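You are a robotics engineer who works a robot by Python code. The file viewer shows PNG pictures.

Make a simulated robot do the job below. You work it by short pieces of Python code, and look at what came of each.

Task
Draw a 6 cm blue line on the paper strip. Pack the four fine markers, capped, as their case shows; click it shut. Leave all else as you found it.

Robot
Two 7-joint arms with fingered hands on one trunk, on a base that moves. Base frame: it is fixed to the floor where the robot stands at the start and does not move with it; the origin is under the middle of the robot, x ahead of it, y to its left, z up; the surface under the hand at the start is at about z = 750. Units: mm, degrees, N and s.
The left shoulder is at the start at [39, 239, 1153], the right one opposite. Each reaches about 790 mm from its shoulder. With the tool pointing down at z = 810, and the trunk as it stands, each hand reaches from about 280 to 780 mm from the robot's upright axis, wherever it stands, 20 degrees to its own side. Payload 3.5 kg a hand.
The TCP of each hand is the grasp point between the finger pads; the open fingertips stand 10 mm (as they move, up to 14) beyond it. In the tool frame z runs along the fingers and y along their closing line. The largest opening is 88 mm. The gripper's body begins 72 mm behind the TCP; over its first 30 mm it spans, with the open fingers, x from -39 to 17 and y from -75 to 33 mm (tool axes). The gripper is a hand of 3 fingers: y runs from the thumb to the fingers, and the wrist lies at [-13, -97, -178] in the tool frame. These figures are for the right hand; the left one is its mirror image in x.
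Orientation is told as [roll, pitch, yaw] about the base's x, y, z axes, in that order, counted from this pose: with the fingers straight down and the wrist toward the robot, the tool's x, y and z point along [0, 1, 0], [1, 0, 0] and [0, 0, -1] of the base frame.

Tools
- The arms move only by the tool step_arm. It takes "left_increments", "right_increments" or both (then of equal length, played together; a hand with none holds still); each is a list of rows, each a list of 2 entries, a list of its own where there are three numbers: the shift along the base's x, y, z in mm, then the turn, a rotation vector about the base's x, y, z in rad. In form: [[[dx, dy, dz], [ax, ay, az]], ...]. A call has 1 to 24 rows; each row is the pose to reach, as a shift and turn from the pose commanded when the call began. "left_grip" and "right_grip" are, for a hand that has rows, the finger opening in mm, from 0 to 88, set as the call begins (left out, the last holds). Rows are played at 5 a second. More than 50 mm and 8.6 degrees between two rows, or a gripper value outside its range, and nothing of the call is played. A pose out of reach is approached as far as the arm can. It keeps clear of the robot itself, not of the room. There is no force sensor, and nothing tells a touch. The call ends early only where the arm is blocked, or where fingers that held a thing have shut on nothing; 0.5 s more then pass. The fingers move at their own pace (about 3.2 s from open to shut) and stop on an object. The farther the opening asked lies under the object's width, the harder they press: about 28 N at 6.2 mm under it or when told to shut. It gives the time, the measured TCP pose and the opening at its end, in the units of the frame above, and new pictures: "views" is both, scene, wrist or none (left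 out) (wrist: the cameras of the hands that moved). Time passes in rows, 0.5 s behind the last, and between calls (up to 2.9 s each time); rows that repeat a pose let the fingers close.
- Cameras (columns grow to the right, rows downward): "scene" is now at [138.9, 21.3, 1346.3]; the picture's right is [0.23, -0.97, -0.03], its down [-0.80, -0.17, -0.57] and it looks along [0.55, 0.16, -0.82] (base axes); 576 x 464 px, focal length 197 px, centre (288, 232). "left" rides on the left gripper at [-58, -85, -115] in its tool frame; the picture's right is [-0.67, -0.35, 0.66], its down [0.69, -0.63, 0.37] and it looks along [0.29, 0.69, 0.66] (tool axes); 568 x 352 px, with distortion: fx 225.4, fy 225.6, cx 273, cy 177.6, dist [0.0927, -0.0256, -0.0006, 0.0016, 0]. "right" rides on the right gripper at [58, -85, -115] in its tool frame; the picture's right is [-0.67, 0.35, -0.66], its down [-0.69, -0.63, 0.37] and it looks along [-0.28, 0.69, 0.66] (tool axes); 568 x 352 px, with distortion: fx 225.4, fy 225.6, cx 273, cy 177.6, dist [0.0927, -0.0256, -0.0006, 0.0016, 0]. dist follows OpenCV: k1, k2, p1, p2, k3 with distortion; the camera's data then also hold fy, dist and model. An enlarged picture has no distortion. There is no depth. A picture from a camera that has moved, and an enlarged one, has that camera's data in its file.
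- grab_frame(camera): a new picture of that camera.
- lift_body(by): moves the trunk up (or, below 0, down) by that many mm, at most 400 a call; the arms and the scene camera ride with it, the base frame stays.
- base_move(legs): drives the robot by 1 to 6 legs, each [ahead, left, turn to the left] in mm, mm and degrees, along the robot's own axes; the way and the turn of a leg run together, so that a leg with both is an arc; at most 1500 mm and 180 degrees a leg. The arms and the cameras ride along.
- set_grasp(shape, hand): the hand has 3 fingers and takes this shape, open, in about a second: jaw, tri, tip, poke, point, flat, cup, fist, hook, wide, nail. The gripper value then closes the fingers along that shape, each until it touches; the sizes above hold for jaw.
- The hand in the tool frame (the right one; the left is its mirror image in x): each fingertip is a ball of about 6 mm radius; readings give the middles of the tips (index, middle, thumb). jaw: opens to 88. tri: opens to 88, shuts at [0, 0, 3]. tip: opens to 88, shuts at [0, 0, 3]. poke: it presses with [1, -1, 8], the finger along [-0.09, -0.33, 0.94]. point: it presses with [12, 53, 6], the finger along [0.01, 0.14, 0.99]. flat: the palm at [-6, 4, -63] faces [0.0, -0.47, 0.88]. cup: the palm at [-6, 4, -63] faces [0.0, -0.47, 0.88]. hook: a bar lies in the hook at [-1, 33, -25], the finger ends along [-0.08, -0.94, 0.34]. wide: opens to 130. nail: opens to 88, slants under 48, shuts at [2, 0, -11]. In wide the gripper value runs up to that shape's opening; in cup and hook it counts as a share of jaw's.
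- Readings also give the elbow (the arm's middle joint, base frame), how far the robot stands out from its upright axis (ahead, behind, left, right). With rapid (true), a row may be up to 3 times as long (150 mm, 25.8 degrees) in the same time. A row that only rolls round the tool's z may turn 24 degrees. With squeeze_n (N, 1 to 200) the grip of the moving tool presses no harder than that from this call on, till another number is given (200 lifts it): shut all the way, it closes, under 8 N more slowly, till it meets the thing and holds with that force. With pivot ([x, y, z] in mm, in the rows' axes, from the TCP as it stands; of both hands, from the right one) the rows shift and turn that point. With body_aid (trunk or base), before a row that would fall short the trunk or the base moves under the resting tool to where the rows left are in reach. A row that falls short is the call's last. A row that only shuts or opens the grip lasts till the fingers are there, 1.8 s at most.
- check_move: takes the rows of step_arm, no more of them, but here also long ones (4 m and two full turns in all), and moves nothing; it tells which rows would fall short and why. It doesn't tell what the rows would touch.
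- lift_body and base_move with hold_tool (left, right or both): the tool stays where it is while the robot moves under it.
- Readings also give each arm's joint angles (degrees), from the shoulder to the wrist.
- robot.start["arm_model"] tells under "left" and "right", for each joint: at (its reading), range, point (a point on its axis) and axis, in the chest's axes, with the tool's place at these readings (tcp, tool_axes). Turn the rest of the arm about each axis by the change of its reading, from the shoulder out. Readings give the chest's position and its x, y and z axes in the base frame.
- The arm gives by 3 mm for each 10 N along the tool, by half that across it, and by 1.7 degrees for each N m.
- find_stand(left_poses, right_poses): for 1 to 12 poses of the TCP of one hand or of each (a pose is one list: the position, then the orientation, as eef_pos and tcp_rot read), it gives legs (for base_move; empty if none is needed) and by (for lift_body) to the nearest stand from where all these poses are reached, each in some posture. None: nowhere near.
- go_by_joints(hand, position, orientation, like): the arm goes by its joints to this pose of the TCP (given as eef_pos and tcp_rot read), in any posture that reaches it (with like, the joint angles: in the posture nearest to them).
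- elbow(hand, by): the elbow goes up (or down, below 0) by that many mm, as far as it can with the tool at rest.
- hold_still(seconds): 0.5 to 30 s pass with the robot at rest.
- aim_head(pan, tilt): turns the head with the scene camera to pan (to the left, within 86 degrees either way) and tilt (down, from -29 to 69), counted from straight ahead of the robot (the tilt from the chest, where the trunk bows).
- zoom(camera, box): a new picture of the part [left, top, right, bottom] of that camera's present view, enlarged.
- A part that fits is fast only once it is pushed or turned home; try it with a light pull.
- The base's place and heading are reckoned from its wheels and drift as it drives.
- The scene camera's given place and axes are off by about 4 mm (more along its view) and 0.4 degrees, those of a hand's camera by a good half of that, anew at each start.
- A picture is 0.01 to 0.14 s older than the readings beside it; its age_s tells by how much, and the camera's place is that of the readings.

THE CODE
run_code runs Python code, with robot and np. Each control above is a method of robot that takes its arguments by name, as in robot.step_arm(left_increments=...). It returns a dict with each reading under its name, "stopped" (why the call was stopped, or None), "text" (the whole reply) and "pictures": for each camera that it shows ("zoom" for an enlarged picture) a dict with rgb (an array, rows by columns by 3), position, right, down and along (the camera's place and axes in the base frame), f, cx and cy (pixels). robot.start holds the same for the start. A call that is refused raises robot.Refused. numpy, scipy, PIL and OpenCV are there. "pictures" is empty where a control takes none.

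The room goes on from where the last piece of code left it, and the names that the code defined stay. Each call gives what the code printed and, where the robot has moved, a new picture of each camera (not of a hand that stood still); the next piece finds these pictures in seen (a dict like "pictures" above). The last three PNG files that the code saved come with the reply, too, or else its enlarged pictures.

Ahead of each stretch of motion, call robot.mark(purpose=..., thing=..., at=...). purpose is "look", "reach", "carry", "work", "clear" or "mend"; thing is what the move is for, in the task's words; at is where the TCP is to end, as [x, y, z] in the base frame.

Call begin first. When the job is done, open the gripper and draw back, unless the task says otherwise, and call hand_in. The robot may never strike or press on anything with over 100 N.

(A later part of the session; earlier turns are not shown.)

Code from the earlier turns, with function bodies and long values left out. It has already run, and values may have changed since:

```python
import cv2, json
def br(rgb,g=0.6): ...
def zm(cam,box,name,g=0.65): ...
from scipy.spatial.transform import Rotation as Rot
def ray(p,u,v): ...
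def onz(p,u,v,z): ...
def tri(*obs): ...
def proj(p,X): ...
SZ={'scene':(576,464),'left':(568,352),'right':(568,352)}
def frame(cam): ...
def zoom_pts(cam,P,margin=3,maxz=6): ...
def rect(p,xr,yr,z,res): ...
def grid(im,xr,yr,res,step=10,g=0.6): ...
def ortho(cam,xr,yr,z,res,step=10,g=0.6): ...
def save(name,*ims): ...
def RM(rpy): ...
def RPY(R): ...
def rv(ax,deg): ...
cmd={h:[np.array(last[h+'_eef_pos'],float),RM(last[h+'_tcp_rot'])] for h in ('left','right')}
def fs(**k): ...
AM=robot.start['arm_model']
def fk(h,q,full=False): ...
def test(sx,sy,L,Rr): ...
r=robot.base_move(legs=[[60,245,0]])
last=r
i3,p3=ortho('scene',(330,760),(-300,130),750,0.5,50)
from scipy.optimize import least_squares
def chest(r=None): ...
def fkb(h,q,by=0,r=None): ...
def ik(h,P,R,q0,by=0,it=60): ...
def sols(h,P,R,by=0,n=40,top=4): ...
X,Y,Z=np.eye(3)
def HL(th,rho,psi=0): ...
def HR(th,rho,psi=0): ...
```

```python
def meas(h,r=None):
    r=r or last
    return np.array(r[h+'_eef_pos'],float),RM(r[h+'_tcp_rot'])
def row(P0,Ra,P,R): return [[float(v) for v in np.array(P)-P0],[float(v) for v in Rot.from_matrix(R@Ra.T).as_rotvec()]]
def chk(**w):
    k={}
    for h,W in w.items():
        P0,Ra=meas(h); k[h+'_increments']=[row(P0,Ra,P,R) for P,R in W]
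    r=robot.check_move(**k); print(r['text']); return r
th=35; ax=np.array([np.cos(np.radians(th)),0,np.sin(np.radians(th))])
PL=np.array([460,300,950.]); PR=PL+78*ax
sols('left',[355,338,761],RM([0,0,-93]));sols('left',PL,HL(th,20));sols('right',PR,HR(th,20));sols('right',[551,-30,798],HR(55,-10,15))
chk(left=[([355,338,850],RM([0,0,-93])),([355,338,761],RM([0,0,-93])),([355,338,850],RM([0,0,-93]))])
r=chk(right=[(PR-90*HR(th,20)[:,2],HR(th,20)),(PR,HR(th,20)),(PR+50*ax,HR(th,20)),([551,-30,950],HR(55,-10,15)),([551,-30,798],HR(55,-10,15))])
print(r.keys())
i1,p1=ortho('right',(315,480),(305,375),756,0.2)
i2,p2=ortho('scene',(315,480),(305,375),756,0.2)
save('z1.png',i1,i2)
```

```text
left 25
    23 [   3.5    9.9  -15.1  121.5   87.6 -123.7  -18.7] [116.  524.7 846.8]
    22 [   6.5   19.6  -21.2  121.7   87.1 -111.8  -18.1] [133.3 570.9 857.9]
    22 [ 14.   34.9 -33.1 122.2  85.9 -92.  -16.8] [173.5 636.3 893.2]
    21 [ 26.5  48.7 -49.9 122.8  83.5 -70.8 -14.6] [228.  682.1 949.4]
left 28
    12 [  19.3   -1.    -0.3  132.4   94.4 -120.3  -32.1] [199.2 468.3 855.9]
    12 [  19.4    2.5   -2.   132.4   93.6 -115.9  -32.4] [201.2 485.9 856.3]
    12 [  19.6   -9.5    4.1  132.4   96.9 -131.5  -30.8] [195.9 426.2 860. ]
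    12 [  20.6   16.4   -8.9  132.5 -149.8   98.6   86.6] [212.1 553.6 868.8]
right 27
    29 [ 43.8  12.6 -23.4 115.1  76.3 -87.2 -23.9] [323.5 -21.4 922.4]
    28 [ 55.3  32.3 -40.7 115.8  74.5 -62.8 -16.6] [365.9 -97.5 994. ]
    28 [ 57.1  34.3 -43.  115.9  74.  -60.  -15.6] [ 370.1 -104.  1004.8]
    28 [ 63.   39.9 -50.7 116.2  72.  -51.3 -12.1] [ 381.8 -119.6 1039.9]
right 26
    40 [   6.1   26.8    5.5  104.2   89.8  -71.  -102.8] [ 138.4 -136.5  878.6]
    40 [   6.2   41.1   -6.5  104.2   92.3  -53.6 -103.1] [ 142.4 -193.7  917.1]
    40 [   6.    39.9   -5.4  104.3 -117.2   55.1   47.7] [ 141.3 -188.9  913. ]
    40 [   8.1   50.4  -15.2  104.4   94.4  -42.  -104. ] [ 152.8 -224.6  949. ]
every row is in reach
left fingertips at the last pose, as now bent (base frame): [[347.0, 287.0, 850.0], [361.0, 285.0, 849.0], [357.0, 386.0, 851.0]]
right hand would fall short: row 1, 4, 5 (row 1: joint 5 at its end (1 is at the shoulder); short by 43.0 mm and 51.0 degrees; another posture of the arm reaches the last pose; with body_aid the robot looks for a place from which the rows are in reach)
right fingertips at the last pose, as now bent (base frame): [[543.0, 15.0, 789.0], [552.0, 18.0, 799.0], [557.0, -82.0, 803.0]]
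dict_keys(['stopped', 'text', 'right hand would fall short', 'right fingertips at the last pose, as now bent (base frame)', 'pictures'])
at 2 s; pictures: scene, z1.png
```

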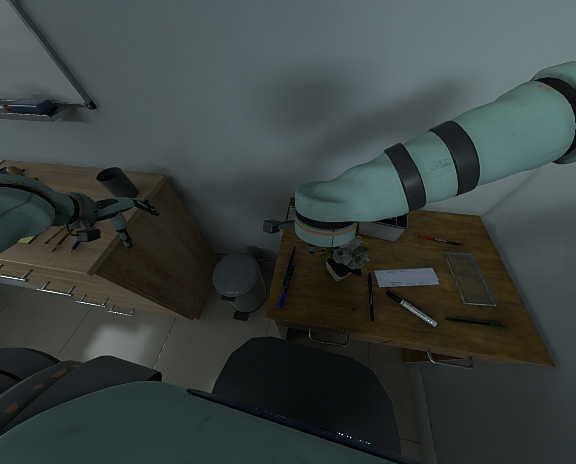

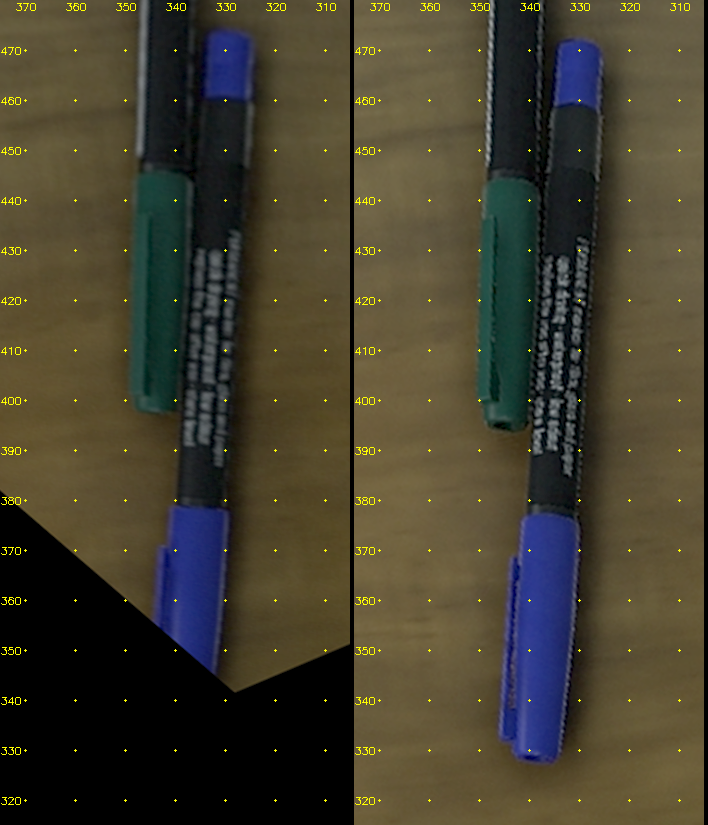

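```python
def branches(h,P,R,by=0,n=50):
    rg=np.array(AM[h]['range']);rs=np.random.RandomState(1);out=[]
    for i in range(n):
        q,ok=ik(h,np.array(P,float),R,rg[:,0]+(rg[:,1]-rg[:,0])*(0.1+0.8*rs.rand(7)),by)
        if ok: out.append((min((q-rg[:,0]).min(),(rg[:,1]-q).min()),q,fkb(h,q,by)[2][3]))
    for s in (-1,1):
        o=[a for a in out if a[1][5]*s>0 and a[1][4]*s<0]
        o.sort(key=lambda a:abs(a[1][1]-50)+abs(a[1][2]+35)*0.3)
        for m,q,e in o[:1]: print('   ',s,round(m),q,e)
Ppre=PR-90*HR(th,20)[:,2]
for n,P,R,by in [('pre',Ppre,HR(th,20),0),('hand',PR,HR(th,20),0),('draw',[551,-30,798],HR(55,-10,15),0),('black',[420,86,760],RM([0,0,94]),-190),('case',[690,320,768],RM([0,0,3]),-190),('red',[678,-175,760],RM([0,0,-3]),-190),('lid',[550,-200,762],RM([0,0,-82]),-190)]:
    print(n);branches('right',P,R,by)
q0=np.array(last['right_joint angles'])
for like in ([60,35,-45,75,-60,-15],[60,35,-45,-135,60,130]):
    q1,ok=ik('right',Ppre,HR(th,20),like);print(q1,ok)
    for s in np.linspace(0,1,9):
        P,R,pts,_=fkb('right',q0+(q1-q0)*s);print('  ',P,P+R@[58,-85,-115],pts[3],RPY(R))
```

```text
pre
    -1 14 [ 67.6  48.4 -44.6 130.1  78.9 -59.4   1.2] [ 380.5 -151.5 1083.7]
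    1 14 [  61.8   42.2  -37.4  129.8 -136.4   68.7  141.4] [ 376.7 -134.3 1046. ]
hand
    -1 27 [ 76.7  47.8 -67.4 116.7  64.4 -35.6  -2.1] [ 397.8 -133.  1111.8]
    1 11 [  77.3   48.   -68.2  116.7 -133.9   35.   160.5] [ 398.3 -133.1 1114.6]
draw
    -1 40 [   5.8   35.2   -1.4  104.2   91.2  -60.8 -102.9] [ 139.  -171.2  899.5]
    1 40 [   6.6   44.1   -9.1  104.3 -113.3   49.9   50.5] [ 144.9 -204.   926.6]
black
    -1 18 [  36.1   50.3  -16.4  126.4  125.9 -109.1    3.5] [ 278.5 -204.6  801.2]
    1 18 [  37.    53.1  -18.6  126.5 -120.9  104.8  115.4] [ 278.9 -213.   813.2]
case
    -1 32 [ 88.    9.4 -56.1  55.2  66.1 -91.6  85.1] [424.8  71.3 919. ]
    1 0 [  89.7   10.5  -60.    55.2 -164.    89.8 -146.9] [426.7  69.2 927.4]
red
    -1 65 [ 46.4  55.3 -11.4  78.7  75.8 -89.1  40.2] [ 308.4 -212.8  850.9]
    1 0 [  45.6   50.3   -4.5   78.7 -164.    94.1  162. ] [ 313.4 -198.2  833.1]
lid
    -1 0 [  46.    69.2  -29.4  102.6  107.6 -153.8  172. ] [ 279.5 -249.9  894.7]
    1 0 [  68.5   81.8  -64.3  103.7 -164.   124.8 -104.3] [ 283.1 -256.9  981.8]
Traceback (most recent call last):
  File "code13", line 16, in <module>
    q1,ok=ik('right',Ppre,HR(th,20),like);print(q1,ok)
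          ~~^^^^^^^^^^^^^^^^^^^^^^^^^^^^^
  File "code11", line 12, in ik
    p_,R_,pts,ax=fkb(h,q,by)
                 ~~~^^^^^^^^
  File "code11", line 8, in fkb
    P,R,pts,ax=fk(h,q,True); return C@P+c,C@R,pts@C.T+c,ax@C.T
               ~~^^^^^^^^^^
  File "code8", line 11, in fk
    Ri=rv(a_,q[i]-m['at'][i]); t=t+R@(p_-Ri@p_); R=R@Ri
             ~^^^
IndexError: index 6 is out of bounds for axis 0 with size 6
at 2 s; pictures: none, as the robot has not moved
```

```python
print('lid98');branches('right',[550,-200,762],RM([0,0,98]),-190)
for like in ([60,38,-38,128,80,-70,-5],):
    q1,ok=ik('right',Ppre,HR(th,20),like);print(q1,ok)
    for s in np.linspace(0,1,11):
        P,R,pts,_=fkb('right',q0+(q1-q0)*s);print('  ',P,P+R@[58,-85,-115],pts[3],RPY(R))
print(Ppre,RPY(HR(th,20)))
```

```text
lid98
    -1 0 [  48.    55.4    1.7   59.4  159.3 -164.   -19.2] [ 311.4 -215.3  860.9]
    1 16 [  48.3   60.6   -8.    59.5 -145.7  147.8   26.5] [ 303.3 -228.5  877.5]
[ 60.5  40.5 -35.8 129.7  81.9 -71.   -1.2] True
   [461.5 272.8 978. ] [ 376.4  330.6 1093. ] [ 409.    13.  1296.5] [-0.1  0.1  0.4]
   [375.5 309.  962.7] [ 352.7  341.7 1111.8] [ 419.4    0.6 1269.9] [12.2 25.4 -0.9]
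   [299.9 349.4 993.6] [ 346.8  347.2 1140.6] [ 426.7  -12.4 1242.8] [28.4 51.1  1.8]
   [ 257.7  385.8 1060.3] [ 360.1  344.  1167.9] [ 431.   -26.1 1215.3] [66.7 75.  26.2]
   [ 261.4  410.  1139.3] [ 386.6  331.1 1183. ] [ 432.3  -40.2 1187.7] [-179.    71.5  125.5]
   [ 307.   417.  1203.4] [ 415.5  309.6 1180.7] [ 430.4  -54.8 1160.4] [-147.2   48.   140.4]
   [ 376.1  406.4 1232.5] [ 435.9  282.2 1163. ] [ 425.4  -69.6 1133.6] [-127.9   25.1  139.3]
   [ 443.5  381.8 1220.6] [ 441.   251.6 1137.7] [ 417.3  -84.6 1107.6] [-108.4    5.4  133.2]
   [ 487.7  348.4 1176.6] [ 430.4  219.5 1114.1] [ 406.3  -99.7 1082.8] [-86.1  -8.9 123.3]
   [ 497.8  310.3 1118.2] [ 408.5  185.8 1099.2] [ 392.3 -114.6 1059.3] [-61.2 -16.  111.6]
   [ 475.4  269.2 1064. ] [ 382.6  150.  1095.5] [ 375.5 -129.3 1037.5] [-36.7 -16.3 101.8]
[ 475.4  269.2 1064. ] [-36.7 -16.3 101.8]
at 2 s; pictures: none, as the robot has not moved
```

```python
from scipy.spatial.transform import Slerp
def show(r,hands=('left','right')):
    print('t',r['clock'],'stopped:',r['stopped'],'chest',r['chest position'])
    for h in hands:
        print(h,r[h+'_eef_pos'],r[h+'_tcp_rot'],'w',r[h+'_gripper_width'],r[h+'_fingertips'],'q',r[h+'_joint angles'],'elb',r[h+'_elbow'])
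    ex=[l for l in r['text'].split('\n') if not any(l.startswith(k) for k in ('clock','left_','right_','trunk','robot x','stands','chest','head'))]
    if ex: print(ex)
def dense(P0,Ra,W,blend=40):
    # polyline in pose space with rounded corners -> dense samples
    Ps=[np.array(P0,float)]+[np.array(w[0],float) for w in W]; Rs=[Ra]+[w[1] for w in W]
    d=[max(np.linalg.norm(Ps[i+1]-Ps[i]),np.degrees(np.linalg.norm(Rot.from_matrix(Rs[i+1]@Rs[i].T).as_rotvec()))*50/8.6,1e-3) for i in range(len(W))]
    s=np.r_[0,np.cumsum(d)]; N=400; u=np.linspace(0,s[-1],N)
    P=np.stack([np.interp(u,s,[p_[k] for p_ in Ps]) for k in range(3)],1)
    Q=Slerp(s,Rot.from_matrix(Rs))(np.clip(u,0,s[-1])).as_quat()
    for i in range(1,N):
        if Q[i]@Q[i-1]<0:Q[i]*=-1
    if len(W)>1 and blend>0:
        k=int(blend/s[-1]*N); A=np.hstack([P,Q]); B=A.copy()
        for i in range(N):
            kk=min(k,i//2,(N-1-i)//2); B[i]=A[i-kk:i+kk+1].mean(0)
        P,Q=B[:,:3],B[:,3:]
    return P,Rot.from_quat(Q).as_matrix(),s[-1]
def prof(n):
    if n<=2: return np.arange(1,n+1)/n
    v=np.minimum(np.minimum(np.arange(1,n+1),np.arange(n,0,-1))/ (3 if n>6 else 2),1); return np.cumsum(v)/v.sum()
def go(left=None,right=None,lg=None,rg=None,step=40,n=None,blend=30,hold=0,dry=False,quiet=False,**kw):
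    global last
    D={h:dense(*cmd[h],W,blend) for h,W in (('left',left),('right',right)) if W is not None}
    L=max(d[2] for d in D.values())
    if n is None:
        n=1
        while n<24-hold and np.diff(np.r_[0,prof(n)]).max()*L>step: n+=1
    k=dict(kw)
    for h,(P,R,_) in D.items():
        idx=np.round(prof(n)*(len(P)-1)).astype(int).tolist()+[len(P)-1]*hold
        k[h+'_increments']=[row(*cmd[h],P[i],R[i]) for i in idx]
    if dry:
        r=robot.check_move(**{a:b for a,b in k.items() if 'incr' in a}); print(n,'rows:',r['text']); return r
    if lg is not None:k['left_grip']=lg
    if rg is not None:k['right_grip']=rg
    r=robot.step_arm(**k); last=r
    for h,(P,R,_) in D.items():
        cmd[h]=[P[-1].copy(),R[-1].copy()]
        mP,mR=meas(h)
        if not quiet: print(h,'err',mP-P[-1],np.degrees(Rot.from_matrix(mR@R[-1].T).as_rotvec()))
        if r['stopped']: cmd[h]=[mP,mR]
    if not quiet or r['stopped']: show(r,list(D))
    return r
def sync(*hs):
    for h in hs or ('left','right'): cmd[h]=list(meas(h))
robot.mark(purpose='reach',thing='blue fine marker (barrel)',at=[float(v) for v in Ppre])
last=robot.go_by_joints(hand='right',position=[float(v) for v in Ppre],orientation=[float(v) for v in RPY(HR(th,20))],like=[float(v) for v in q1])
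show(last); sync()
Rb=RM([0,0,-93.3])
go(left=[([360,380,880],RM([0,0,-85])),([353,337,815],Rb)],dry=True)
```

```text
t 6.8 stopped: None chest [73.0, 240.8, 1151.5]
left [394.1, 691.4, 960.9] [-0.1, 0.1, 0.2] w 87.7 [[-4.4, 49.0, 1.7], [9.1, 49.6, 3.3], [0.2, -49.8, 0.1]] q [-37.1, 73.5, 44.5, 130.7, 91.9, -71.8, 42.2] elb [18.9, 768.6, 1114.0]
right [475.2, 269.7, 1064.7] [-36.7, -16.2, 101.9] w 87.9 [[5.0, 49.2, 1.8], [-9.2, 49.6, 3.2], [0.0, -50.6, 1.4]] q [71.5, 51.7, -49.0, 130.6, 77.3, -54.7, 2.9] elb [377.5, -161.2, 1109.9]
17 rows: every row is in reach
left fingertips at the last pose, as now bent (base frame): [[343.0, 287.0, 814.0], [357.0, 286.0, 813.0], [354.0, 386.0, 815.0]]
at 7 s; pictures: scene, right
```

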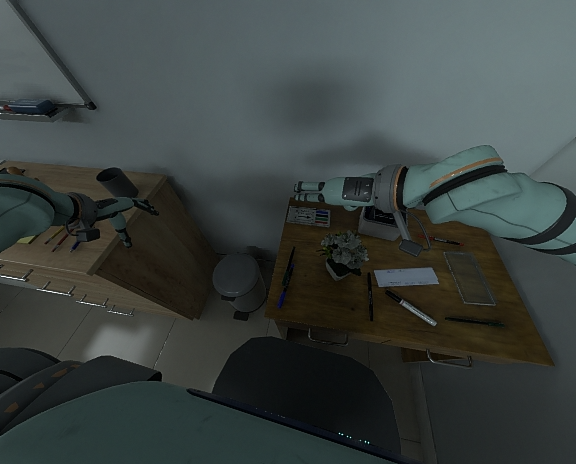

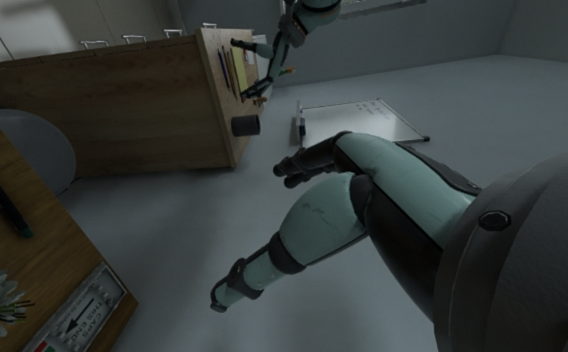

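```python
import time
SN={}
def snap(cam,tag,k=3,box=None):
    W,H=SZ[cam]; p0=frame(cam); l,t,r_,b_=box or (0,0,W,H)
    f=p0['f']*k; cx=(p0['cx']-l)*k; cy=(p0['cy']-t)*k
    w,h=int((r_-l)*k),int((b_-t)*k); acc=np.zeros((h,w,3)); wt=np.zeros((h,w,1))
    tw,th_=W/k,H/k
    nx=max(1,int(np.ceil((r_-l-tw)/(tw*0.8)))+1); ny=max(1,int(np.ceil((b_-t-th_)/(th_*0.8)))+1)
    for x in np.linspace(l,max(l,r_-tw),nx):
        for y in np.linspace(t,max(t,b_-th_),ny):
            z=robot.zoom(camera=cam,box=[int(x),int(y),min(W,int(x+tw)),min(H,int(y+th_))])['pictures']['zoom']
            s=f/z['f']; M=np.array([[s,0,cx-s*z['cx']],[0,s,cy-s*z['cy']]])
            m=cv2.warpAffine(np.ones((H,W)),M,(w,h))[...,None]>0.999
            acc+=cv2.warpAffine(z['rgb'].astype(float),M,(w,h),flags=cv2.INTER_LINEAR)*m; wt+=m
    p={a:np.array(p0[a]) for a in ('position','right','down','along')}
    p.update(f=f,cx=cx,cy=cy,rgb=np.clip(acc/np.maximum(wt,1),0,255).astype(np.uint8),cam=cam,read={a:b for a,b in last.items() if a!='pictures'})
    SN[tag]=p; return p
t0=time.time();p=snap('scene','S1',5,(255,190,560,375));print(time.time()-t0,p['rgb'].shape)
robot.mark(purpose='reach',thing='blue fine marker',at=[353,337,760])
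go(left=[([360,380,880],RM([0,0,-85])),([353,337,815],Rb)],lg=32)
p=snap('left','L1',3)
save('z1.png',br(p['rgb']))
save('z2.png',br(SN['S1']['rgb']))
```

```text
3.77384614944458 (925, 1525, 3)
left err [-2.6 -0.5  1. ] [0.1 0.3 0.3]
t 10.6 stopped: None chest [73.9, 241.4, 1152.4]
left [350.4, 336.5, 816.0] [-0.3, 0.1, -93.0] w 30.7 [[-5.5, 22.2, 4.7], [9.7, 21.8, 2.4], [0.6, -23.1, 3.4]] q [29.1, 50.6, -45.4, 131.1, 89.1, -78.7, -4.8] elb [237.8, 689.5, 966.6]
["left joints allow a turn about the tool's z of: [250.0, -120.0]"]
at 11 s; pictures: scene, left, z1.png, z2.png
```

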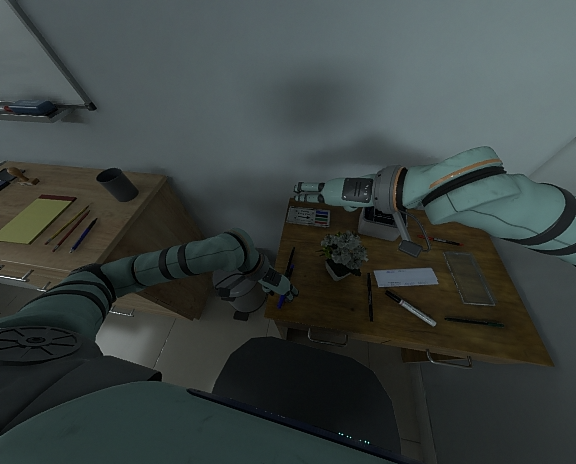

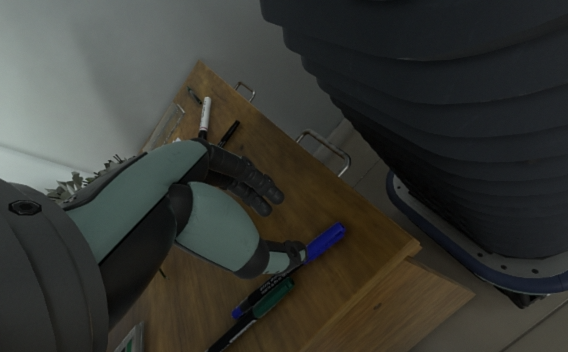

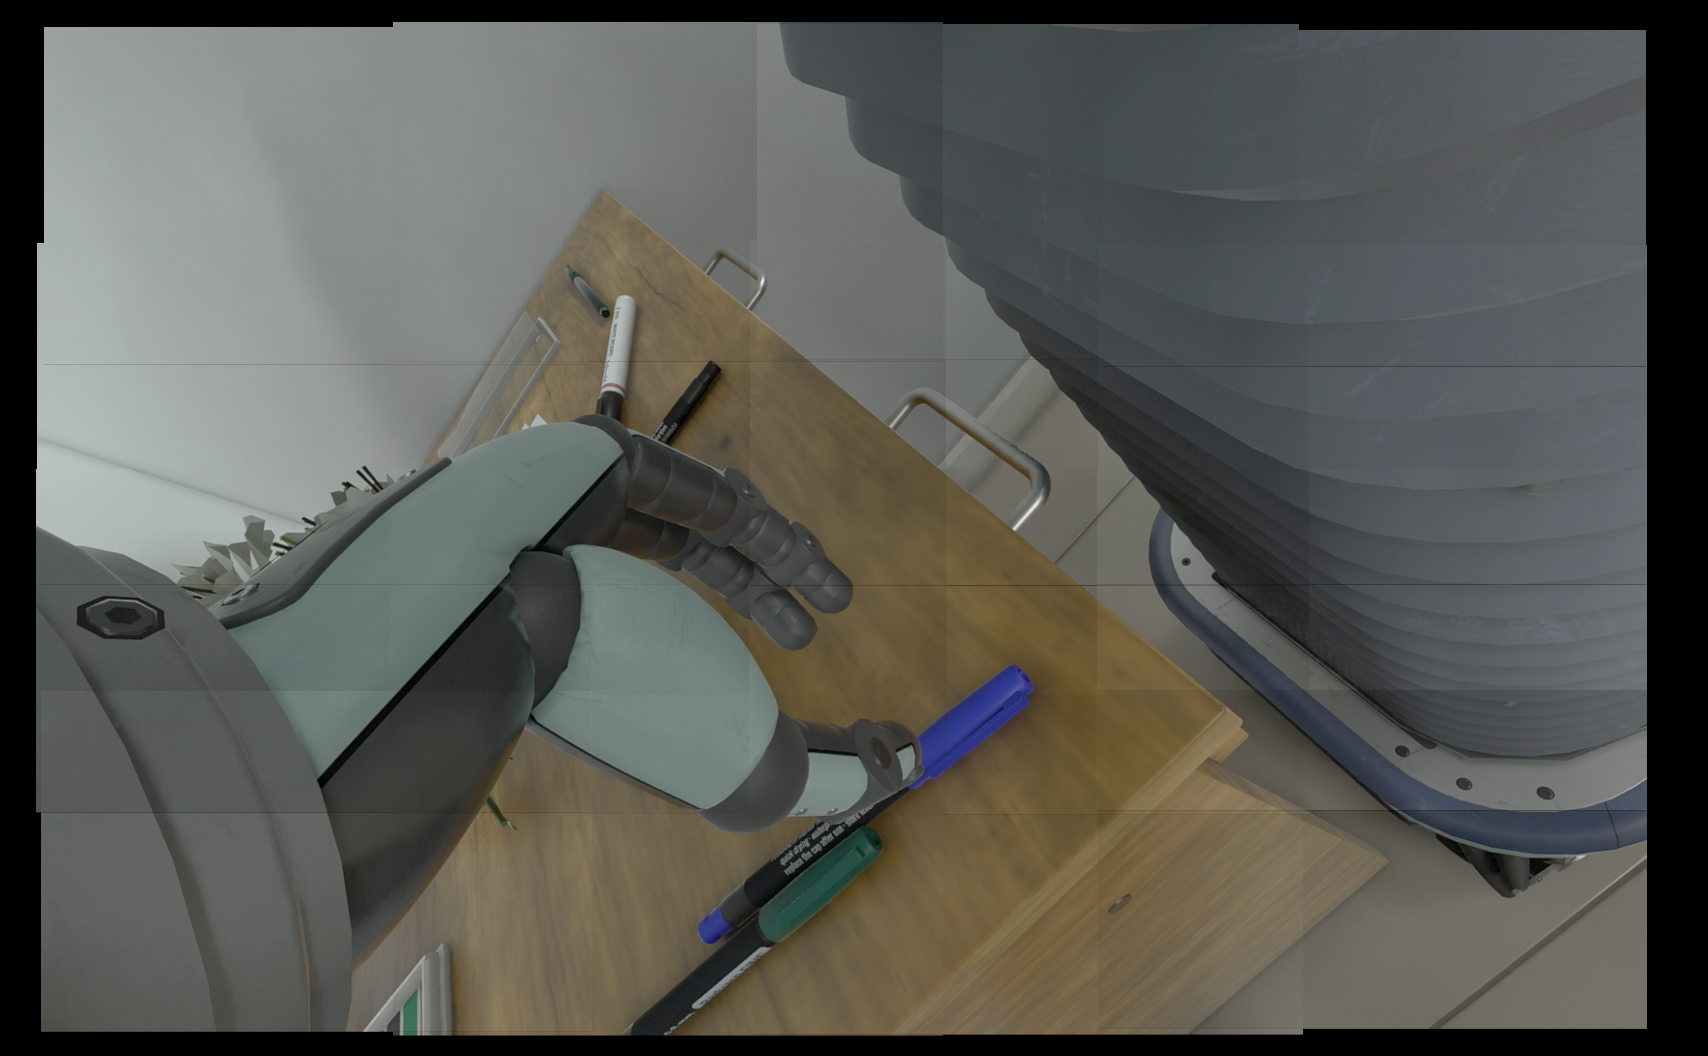

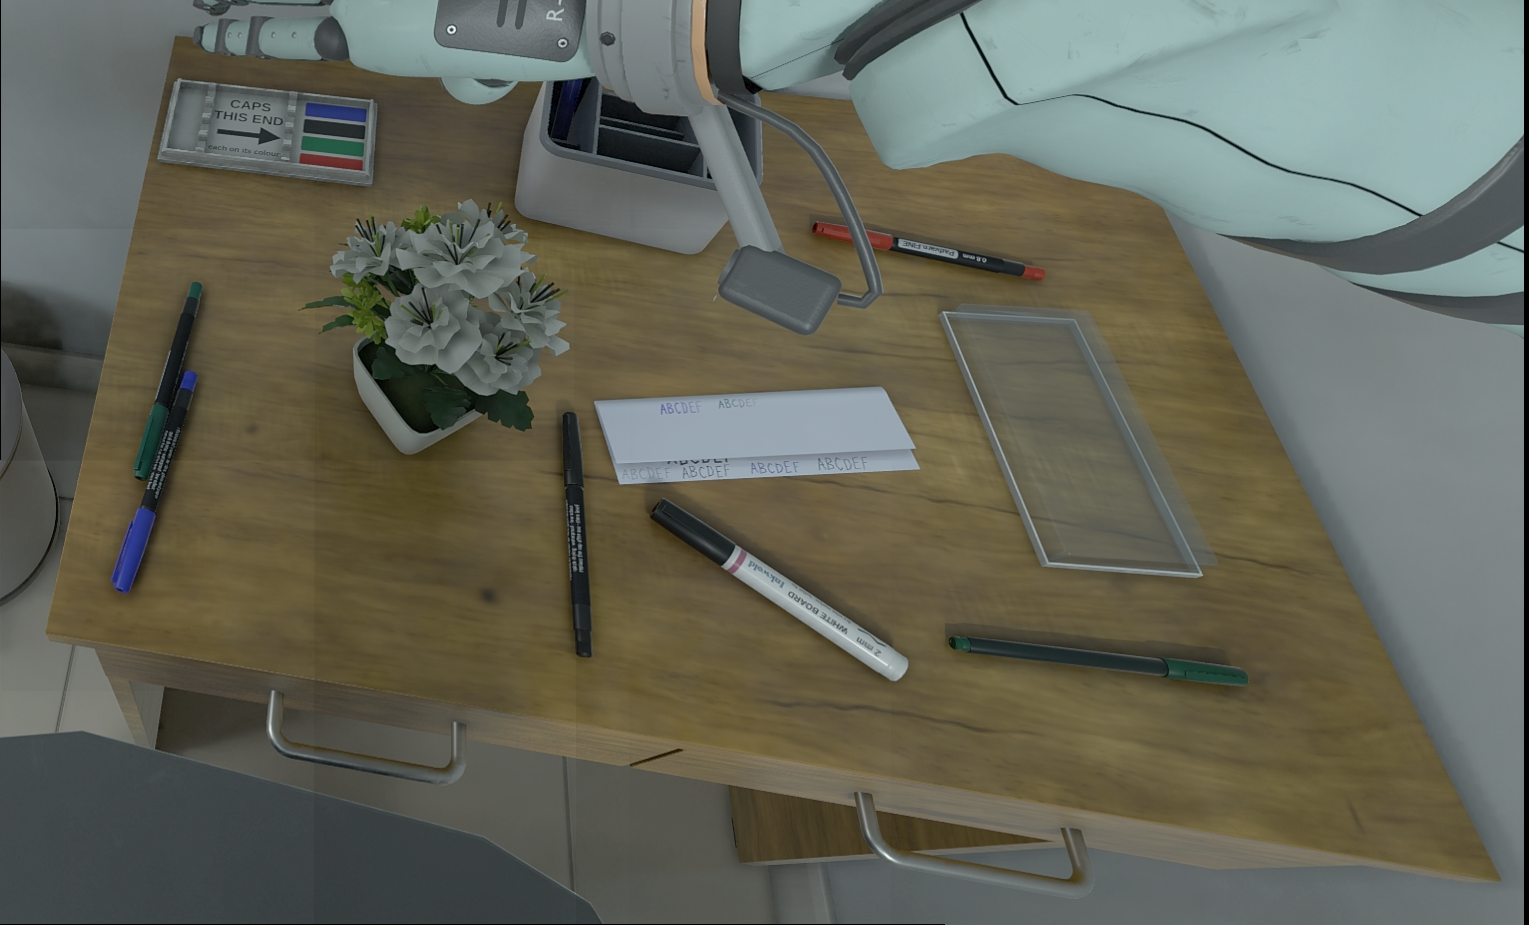

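```python
np.set_printoptions(precision=2,suppress=True,linewidth=160)
def camtool(p,h,r):
    P,R=meas(h,r); return R.T@(p['position']-P),R.T@np.stack([p['right'],p['down'],p['along']],1)
for p_,h,r in [(robot.start['pictures']['left'],'left',robot.start),(SN['L1'],'left',last),(robot.start['pictures']['right'],'right',robot.start),(frame('right'),'right',last)]:
    t,C=camtool(p_,h,r);print(h,t,(C.T*100).ravel())
def tips(h,r=None):
    r=r or last; P,R=meas(h,r); return np.array(r[h+'_fingertips'])@R.T+P
def overlay(p,pts,rad=None,g=0.6,sc=2):
    im=cv2.resize(br(p['rgb'],g),None,fx=sc,fy=sc,interpolation=cv2.INTER_CUBIC)
    for X_ in np.atleast_2d(pts):
        u,v=(proj(p,X_)[0]+.5)*sc-.5; cv2.circle(im,(int(round(u)),int(round(v))),2,(255,0,0),-1)
        if rad:
            d=X_-p['position'];d/=np.linalg.norm(d);e1=np.cross(d,[0.3,0.5,0.8]);e1/=np.linalg.norm(e1);e2=np.cross(d,e1)
            a_=np.linspace(0,2*np.pi,24,endpoint=False)
            for u,v in (proj(p,X_+rad*(np.outer(np.cos(a_),e1)+np.outer(np.sin(a_),e2)))+.5)*sc-.5: cv2.circle(im,(int(round(u)),int(round(v))),1,(255,255,0),-1)
    return im
T=tips('left');pz=zoom_pts('left',T,margin=18);save('z1.png',overlay(pz,T,6))
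ps=zoom_pts('scene',T,margin=18);save('z2.png',overlay(ps,T,6))
i1,p1=ortho('left',(315,480),(305,375),755.5,0.2)
i2=grid(rect(SN['S1'],(315,480),(305,375),755.5,0.2),(315,480),(305,375),0.2)
pc=zoom_pts('left',[[325,338,756],[380,335,756]],margin=12)
save('z3.png',i1,i2,br(pc['rgb']))
```

```text
left [ -58.8  -85.5 -115.6] [-66.92 -34.81  65.65  68.56 -62.99  36.48  28.66  69.43  66.01]
left [ -57.44  -85.44 -113.75] [-67.01 -34.83  65.54  68.52 -62.97  36.6   28.52  69.45  66.06]
right [  57.5  -86.9 -115.1] [-66.9   34.74 -65.71 -68.62 -62.84  36.64 -28.56  69.6   65.88]
right [  59.59  -83.96 -116.27] [-67.15  34.82 -65.4  -68.37 -63.13  36.58 -28.56  69.29  66.21]
at 11 s; pictures: z1.png, z2.png, z3.png
```

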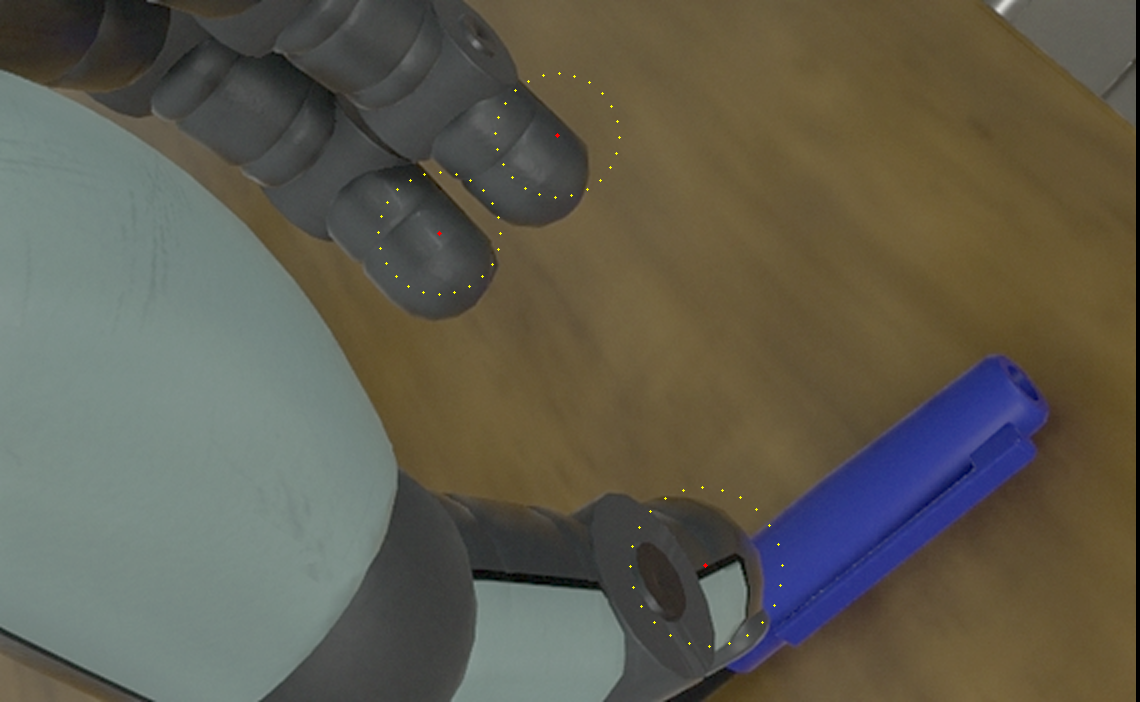

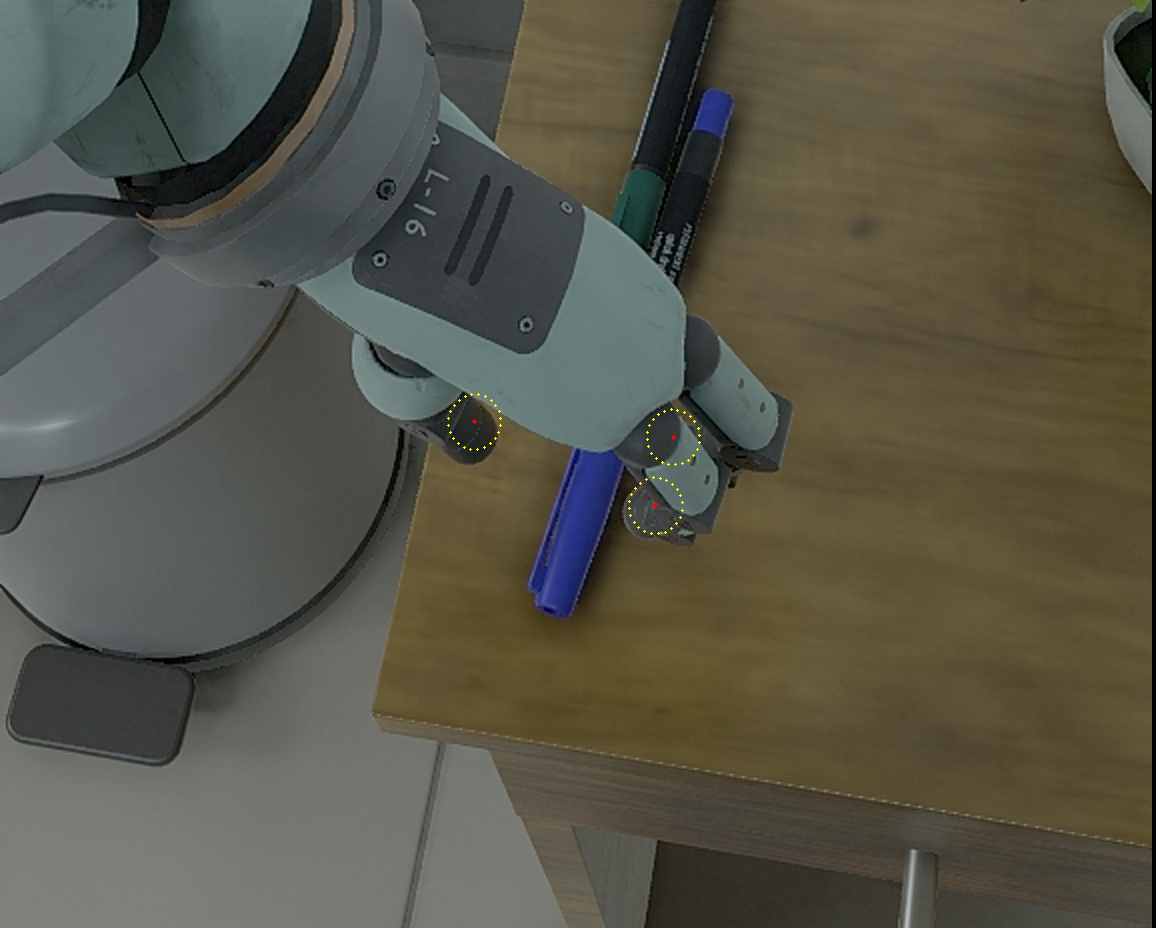

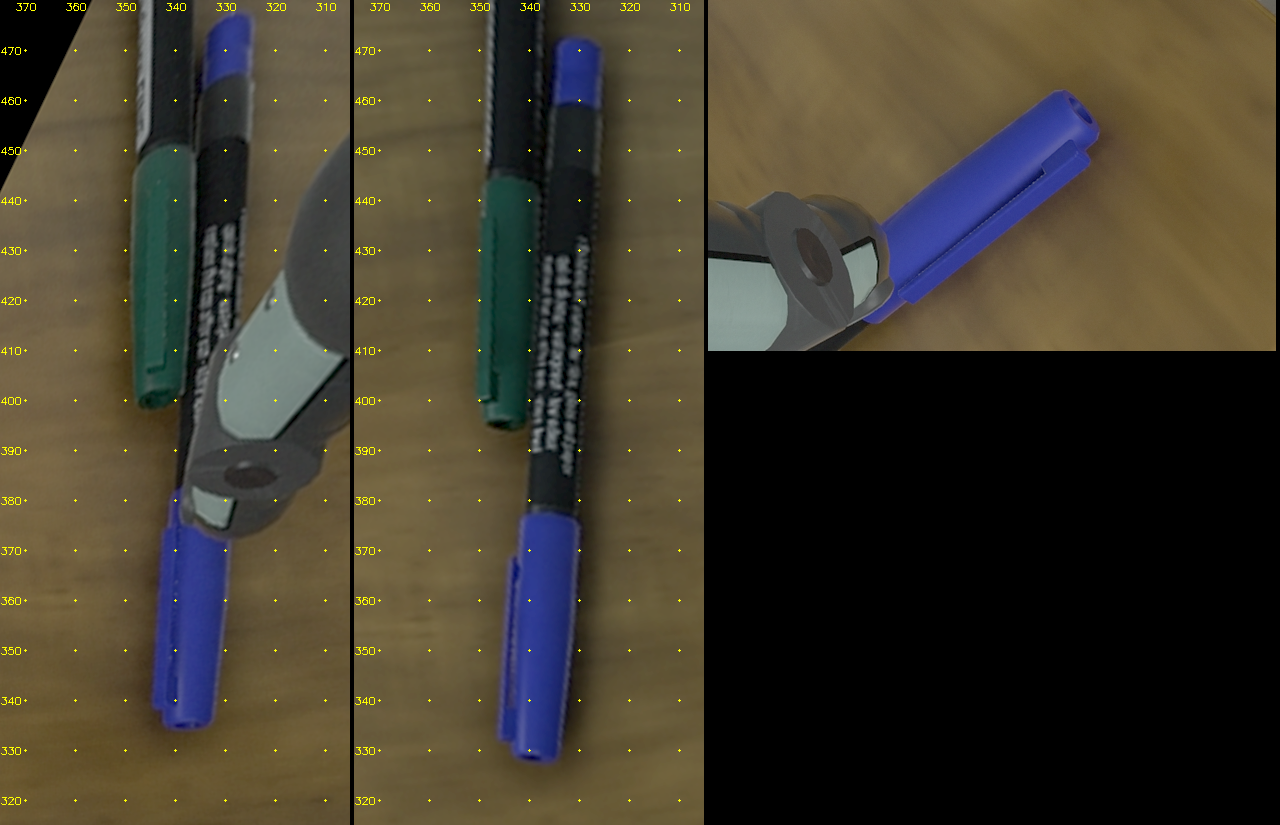

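```python
def orth(M):
    U,_,V=np.linalg.svd(M);return U@V
CT={'left':(np.array([-58.2,-85.3,-115.1]),orth(np.array([[-.670,-.348,.656],[.685,-.630,.366],[.2856,.6944,.660]]).T)),
    'right':(np.array([58.2,-85.3,-115.1]),orth(np.array([[-.670,.348,-.656],[-.685,-.630,.366],[-.2856,.6944,.660]]).T))}
def CM(p): return orth(np.stack([p['right'],p['down'],p['along']],1))
def tcp_from(p,h):
    R=CM(p)@CT[h][1].T; return p['position']-R@CT[h][0],R
for h in ('left','right'):
    P,R=tcp_from(robot.start['pictures'][h],h);print('start',h,P,RPY(R))
    P,R=tcp_from(frame(h),h);print(h,P,RPY(R),'cmd',cmd[h][0],RPY(cmd[h][1]))
def snap(cam,tag,k=3,box=None):
    W,H=SZ[cam]; p0=frame(cam); l,t,r_,b_=box or (0,0,W,H)
    f=p0['f']*k; cx=(p0['cx']-l)*k; cy=(p0['cy']-t)*k
    w,h=int((r_-l)*k),int((b_-t)*k); acc=np.zeros((h,w,3)); wt=np.zeros((h,w,1))
    tw,th_=W/k,H/k
    nx=max(1,int(np.ceil((r_-l-tw)/(tw*0.8)))+1); ny=max(1,int(np.ceil((b_-t-th_)/(th_*0.8)))+1)
    fe=np.minimum.outer(np.minimum(np.arange(H),np.arange(H)[::-1]),np.minimum(np.arange(W),np.arange(W)[::-1])).astype(float);fe=np.clip(fe-2,0,60)
    for x in np.linspace(l,max(l,r_-tw),nx):
        for y in np.linspace(t,max(t,b_-th_),ny):
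            z=robot.zoom(camera=cam,box=[int(x),int(y),min(W,int(x+tw)),min(H,int(y+th_))])['pictures']['zoom']
            s=f/z['f']; M=np.array([[s,0,cx-s*z['cx']],[0,s,cy-s*z['cy']]])
            m=cv2.warpAffine(fe,M,(w,h))[...,None]
            acc+=cv2.warpAffine(z['rgb'].astype(float),M,(w,h),flags=cv2.INTER_LINEAR)*m; wt+=m
    p={a:np.array(p0[a]) for a in ('position','right','down','along')}
    p.update(f=f,cx=cx,cy=cy,rgb=np.clip(acc/np.maximum(wt,1e-6),0,255).astype(np.uint8),cam=cam,read={a:b for a,b in last.items() if a!='pictures'})
    SN[tag]=p; return p
snap('left','L1',3)
CAL={'left':np.zeros(6),'right':np.zeros(6),'scene':np.zeros(6)}; ZT=750.
def cor(p,cam=None,cal=None):
    cam=cam or p['cam']; c=(cal or CAL)[cam]; C=CM(p); q=dict(p)
    q['position']=p['position']+C@c[:3]; C2=C@Rot.from_rotvec(np.radians(c[3:])).as_matrix()
    q['right'],q['down'],q['along']=C2.T; q['cam']=cam; q['raw']=p; return q
XR,YR,RES=(280,830),(-360,430),0.5
def plane_img(tag):
    p=cor(SN[tag]); im=rect(p,XR,YR,ZT,RES).astype(np.float32)
    xs=np.arange(XR[1],XR[0],-RES); ys=np.arange(YR[1],YR[0],-RES); Yg,Xg=np.meshgrid(ys,xs)
    D=np.stack([Xg,Yg,np.full_like(Xg,ZT)],-1)-p['position']
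    ok=(D@p['along']>10)&(-D[...,2]/np.linalg.norm(D,axis=-1)>0.35)
    b_=cv2.GaussianBlur(im,(0,0),1.2)
    m=(ok&(b_[...,0]>b_[...,2]*1.35)&(b_[...,0]>b_[...,1]*1.03)&(b_[...,0]<b_[...,1]*1.6)&(b_[...,0]>12)).astype(np.uint8)
    m=cv2.erode(cv2.morphologyEx(m,cv2.MORPH_CLOSE,np.ones((7,7))),np.ones((13,13))).astype(np.float32)
    g=np.log(im[...,0]+im[...,1]+5)
    G=lambda a,s:cv2.GaussianBlur(a*m,(0,0),s)/(cv2.GaussianBlur(m,(0,0),s)+1e-4)
    return (G(g,1.5)-G(g,8))*m,m,p
MT={}
def match(a,b,hw=30,sr=20):
    A,ma,pa=plane_img(a);B,mb,pb=plane_img(b);out=[]
    for r_ in range(hw+sr,A.shape[0]-hw-sr,30):
        for c_ in range(hw+sr,A.shape[1]-hw-sr,30):
            s=np.s_[r_-hw:r_+hw+1,c_-hw:c_+hw+1]
            if ma[s].mean()<0.85 or mb[s].mean()<0.85: continue
            n=cv2.matchTemplate(B[r_-hw-sr:r_+hw+sr+1,c_-hw-sr:c_+hw+sr+1],A[s],cv2.TM_CCOEFF_NORMED)
            i,j=np.unravel_index(n.argmax(),n.shape)
            if n[i,j]<0.7 or not(0<i<2*sr and 0<j<2*sr): continue
            g_=np.array([n[i+1,j]-n[i-1,j],n[i,j+1]-n[i,j-1]])/2; hx=(n[i+1,j+1]+n[i-1,j-1]-n[i+1,j-1]-n[i-1,j+1])/4
            Hh=np.array([[n[i+1,j]+n[i-1,j]-2*n[i,j],hx],[hx,n[i,j+1]+n[i,j-1]-2*n[i,j]]]); d=-np.linalg.solve(Hh,g_)
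            if np.abs(d).max()>1: continue
            Pa=[XR[1]-r_*RES,YR[1]-c_*RES,ZT];Pb=[XR[1]-(r_+i-sr+d[0])*RES,YR[1]-(c_+j-sr+d[1])*RES,ZT]
            out.append(np.r_[proj(pa,np.array(Pa))[0],proj(pb,np.array(Pb))[0]])
    MT[a,b]=np.array(out).reshape(-1,4); print(a,b,len(out))
def rays(p,uv):
    return p['along']+np.outer((uv[:,0]-p['cx'])/p['f'],p['right'])+np.outer((uv[:,1]-p['cy'])/p['f'],p['down'])
def onzv(p,uv,z):
    d=rays(p,uv); return p['position']+d*((z-p['position'][2])/d[:,2])[:,None]
KP=[]  # (raw picture, cam, uv, world point, sigma)
def BA():
    global CAL,ZT
    def un(x): return {'left':x[:6],'right':x[6:12],'scene':x[12:18]},750+x[18]
    def res(x,v=False):
        cal,zt=un(x); o=[x[:12]/np.tile([1.5,1.5,2,.2,.2,.2],2),x[12:18]/[2.5,2.5,4,.3,.3,.3],[x[18]/3]]
        for (a,b),m in MT.items():
            if len(m)<3: continue
            e=(onzv(cor(SN[a],cal=cal),m[:,:2],zt)-onzv(cor(SN[b],cal=cal),m[:,2:],zt))[:,:2]
            if v: print('  ',a,b,len(m),np.median(e,0),np.median(np.abs(e),0))
            e=e/np.sqrt(1+(np.linalg.norm(e,axis=1,keepdims=True)/0.7))
            o.append(e.ravel()/0.3/np.sqrt(max(1,len(m)/12)))
        for p_,cam,uv,Pw,sg in KP:
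            o_,d=ray(cor(p_,cam,cal),*uv); e=np.cross(d,Pw-o_); o.append(e/sg)
        return np.concatenate(o)
    s=least_squares(res,np.r_[CAL['left'],CAL['right'],CAL['scene'],ZT-750]); res(s.x,True)
    CAL,ZT=un(s.x); sd=np.sqrt(np.diag(np.linalg.inv(s.jac.T@s.jac)))
    print(CAL,ZT);print('sd',sd)
match('L1','S1')
P,R=tcp_from(frame('left'),'left');T=np.array(last['left_fingertips'])@R.T+P
KP+=[(pz,'left',(531/2,169/2),T[0],1.3),(pz,'left',(439/2,262/2),T[1],1.3),(pz,'left',(686/2,575/2),T[2],1.3),(ps,'scene',(470/2,437/2),T[2],1.3),(ps,'scene',(648/2,512/2),T[0],1.3)]
BA()
print([ (proj(cor(k[0],k[1]),k[3])[0]-k[2]) for k in KP])
```

```text
start left [335.56 448.74 960.04] [-0.03  0.02 -0.  ]
left [351.09 336.62 814.6 ] [ -0.32   0.12 -93.02] cmd [353. 337. 815.] [  0.    0.  -93.3]
start right [401.77  30.09 977.91] [-0.05  0.1   0.06]
right [ 475.2   268.47 1064.15] [-36.57 -16.15 101.77] cmd [ 475.2  269.7 1064.7] [-36.7 -16.2 101.9]
L1 S1 86
   L1 S1 86 [0.01 0.03] [0.06 0.13]
{'left': array([ 1.44, -2.15, -3.11, -0.12,  0.09,  0.12]), 'right': array([ 0., -0.,  0.,  0., -0.,  0.]), 'scene': array([ 0.11, -1.27,  4.76,  0.04,  0.19,  0.08])} 748.122120282248
sd [0.64 0.7  1.2  0.12 0.1  0.11 1.5  1.5  2.   0.2  0.2  0.2  1.84 1.91 3.24 0.18 0.18 0.17 1.39]
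[array([ 6.3 , -4.34]), array([-5.01, -3.23]), array([-0.05,  4.5 ]), array([-2.2 , -1.56]), array([-0.01,  3.1 ])]
at 11 s; pictures: 144_zoom.png, 145_zoom.png, 146_zoom.png
```

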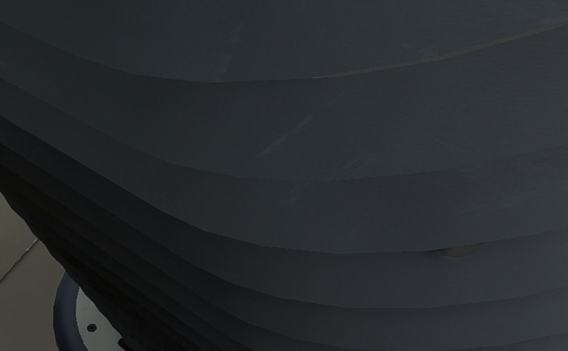

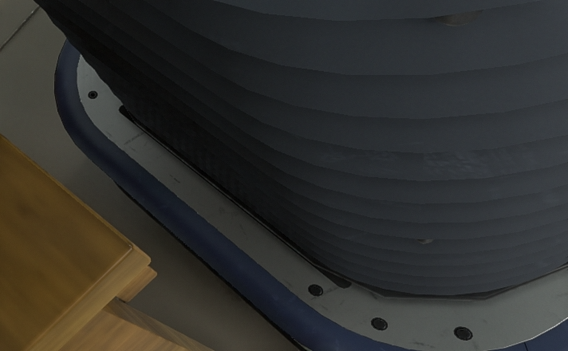

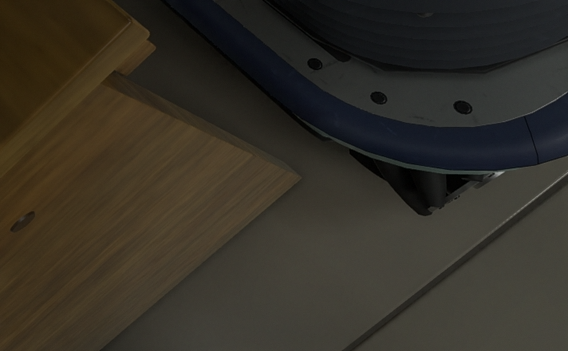

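```python
def meas(h,r=None):
    return tcp_from(frame(h),h)
def ortho(cam,xr,yr,z,res,step=10,g=0.6):
    p=cor(zoom_pts(cam,[[x,y,z] for x in xr for y in yr]),cam)
    return grid(rect(p,xr,yr,z,res),xr,yr,res,step,g),p
def orthoS(tag,xr,yr,z,res,step=10,g=0.6):
    return grid(rect(cor(SN[tag]),xr,yr,z,res),xr,yr,res,step,g)
sync()
zc=ZT+5.4
i1,p1=ortho('left',(315,480),(310,365),zc,0.2)
save('z1.png',i1,orthoS('S1',(315,480),(310,365),zc,0.2))
print(onz(cor(pc,'left'),1078-708,110,zc))
```

```text
[332.95 337.62 753.52]
at 11 s; pictures: z1.png
```

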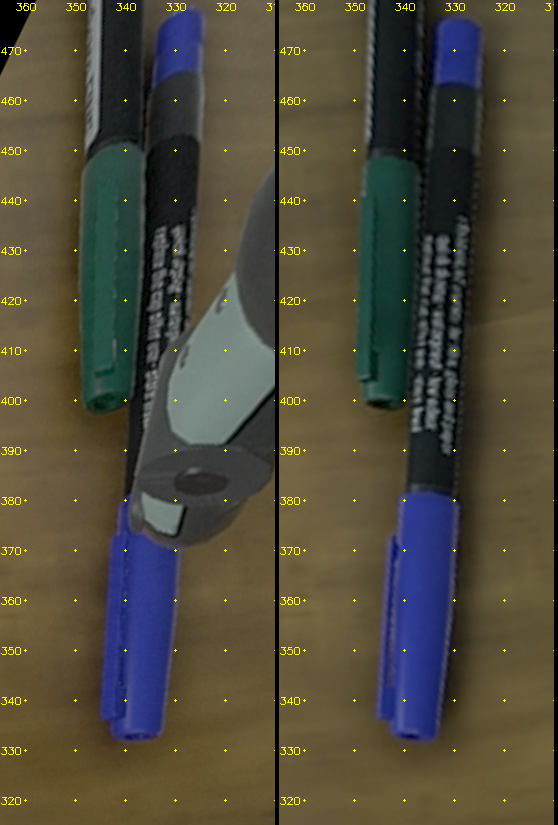

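```python
Rb=RM([0,0,-93.5])
go(left=[([357,337.5,772],Rb)],lg=24,step=15)
snap('left','L2',3);match('L2','S1');match('L2','L1');BA()
T=tips('left');pz=zoom_pts('left',T,margin=22);save('z1.png',overlay(cor(pz,'left'),T,6))
ps=zoom_pts('scene',T,margin=18);save('z2.png',overlay(cor(ps,'scene'),T,6))
```

```text
left err [-0.77 -0.86  0.41] [-0.2  -0.32 -0.06]
t 12.5 stopped: None chest [73.1, 239.9, 1152.0]
left [356.5, 337.5, 773.4] [0.3, -0.2, -93.5] w 22.5 [[-4.9, 18.1, 3.4], [9.3, 16.1, 3.2], [1.2, -19.3, 3.1]] q [24.8, 47.6, -45.9, 124.9, 85.3, -75.5, -13.5] elb [220.4, 676.9, 944.7]
["left joints allow a turn about the tool's z of: [230.0, -110.0]"]
L2 S1 53
L2 L1 68
   L1 S1 86 [0.14 0.2 ] [0.16 0.28]
   L2 S1 53 [-0.15 -0.15] [0.17 0.28]
   L2 L1 68 [-0.31 -0.64] [0.31 0.64]
{'left': array([ 1.27, -1.9 , -1.75,  0.04,  0.12,  0.07]), 'right': array([ 0.,  0., -0., -0., -0.,  0.]), 'scene': array([-1.39, -1.81, 14.12, -0.35,  0.25,  0.1 ])} 751.0758615706518
sd [0.63 0.69 1.09 0.11 0.09 0.11 1.5  1.5  2.   0.2  0.2  0.2  1.76 1.78 1.48 0.16 0.17 0.17 0.97]
at 13 s; pictures: scene, left, z1.png, z2.png
```

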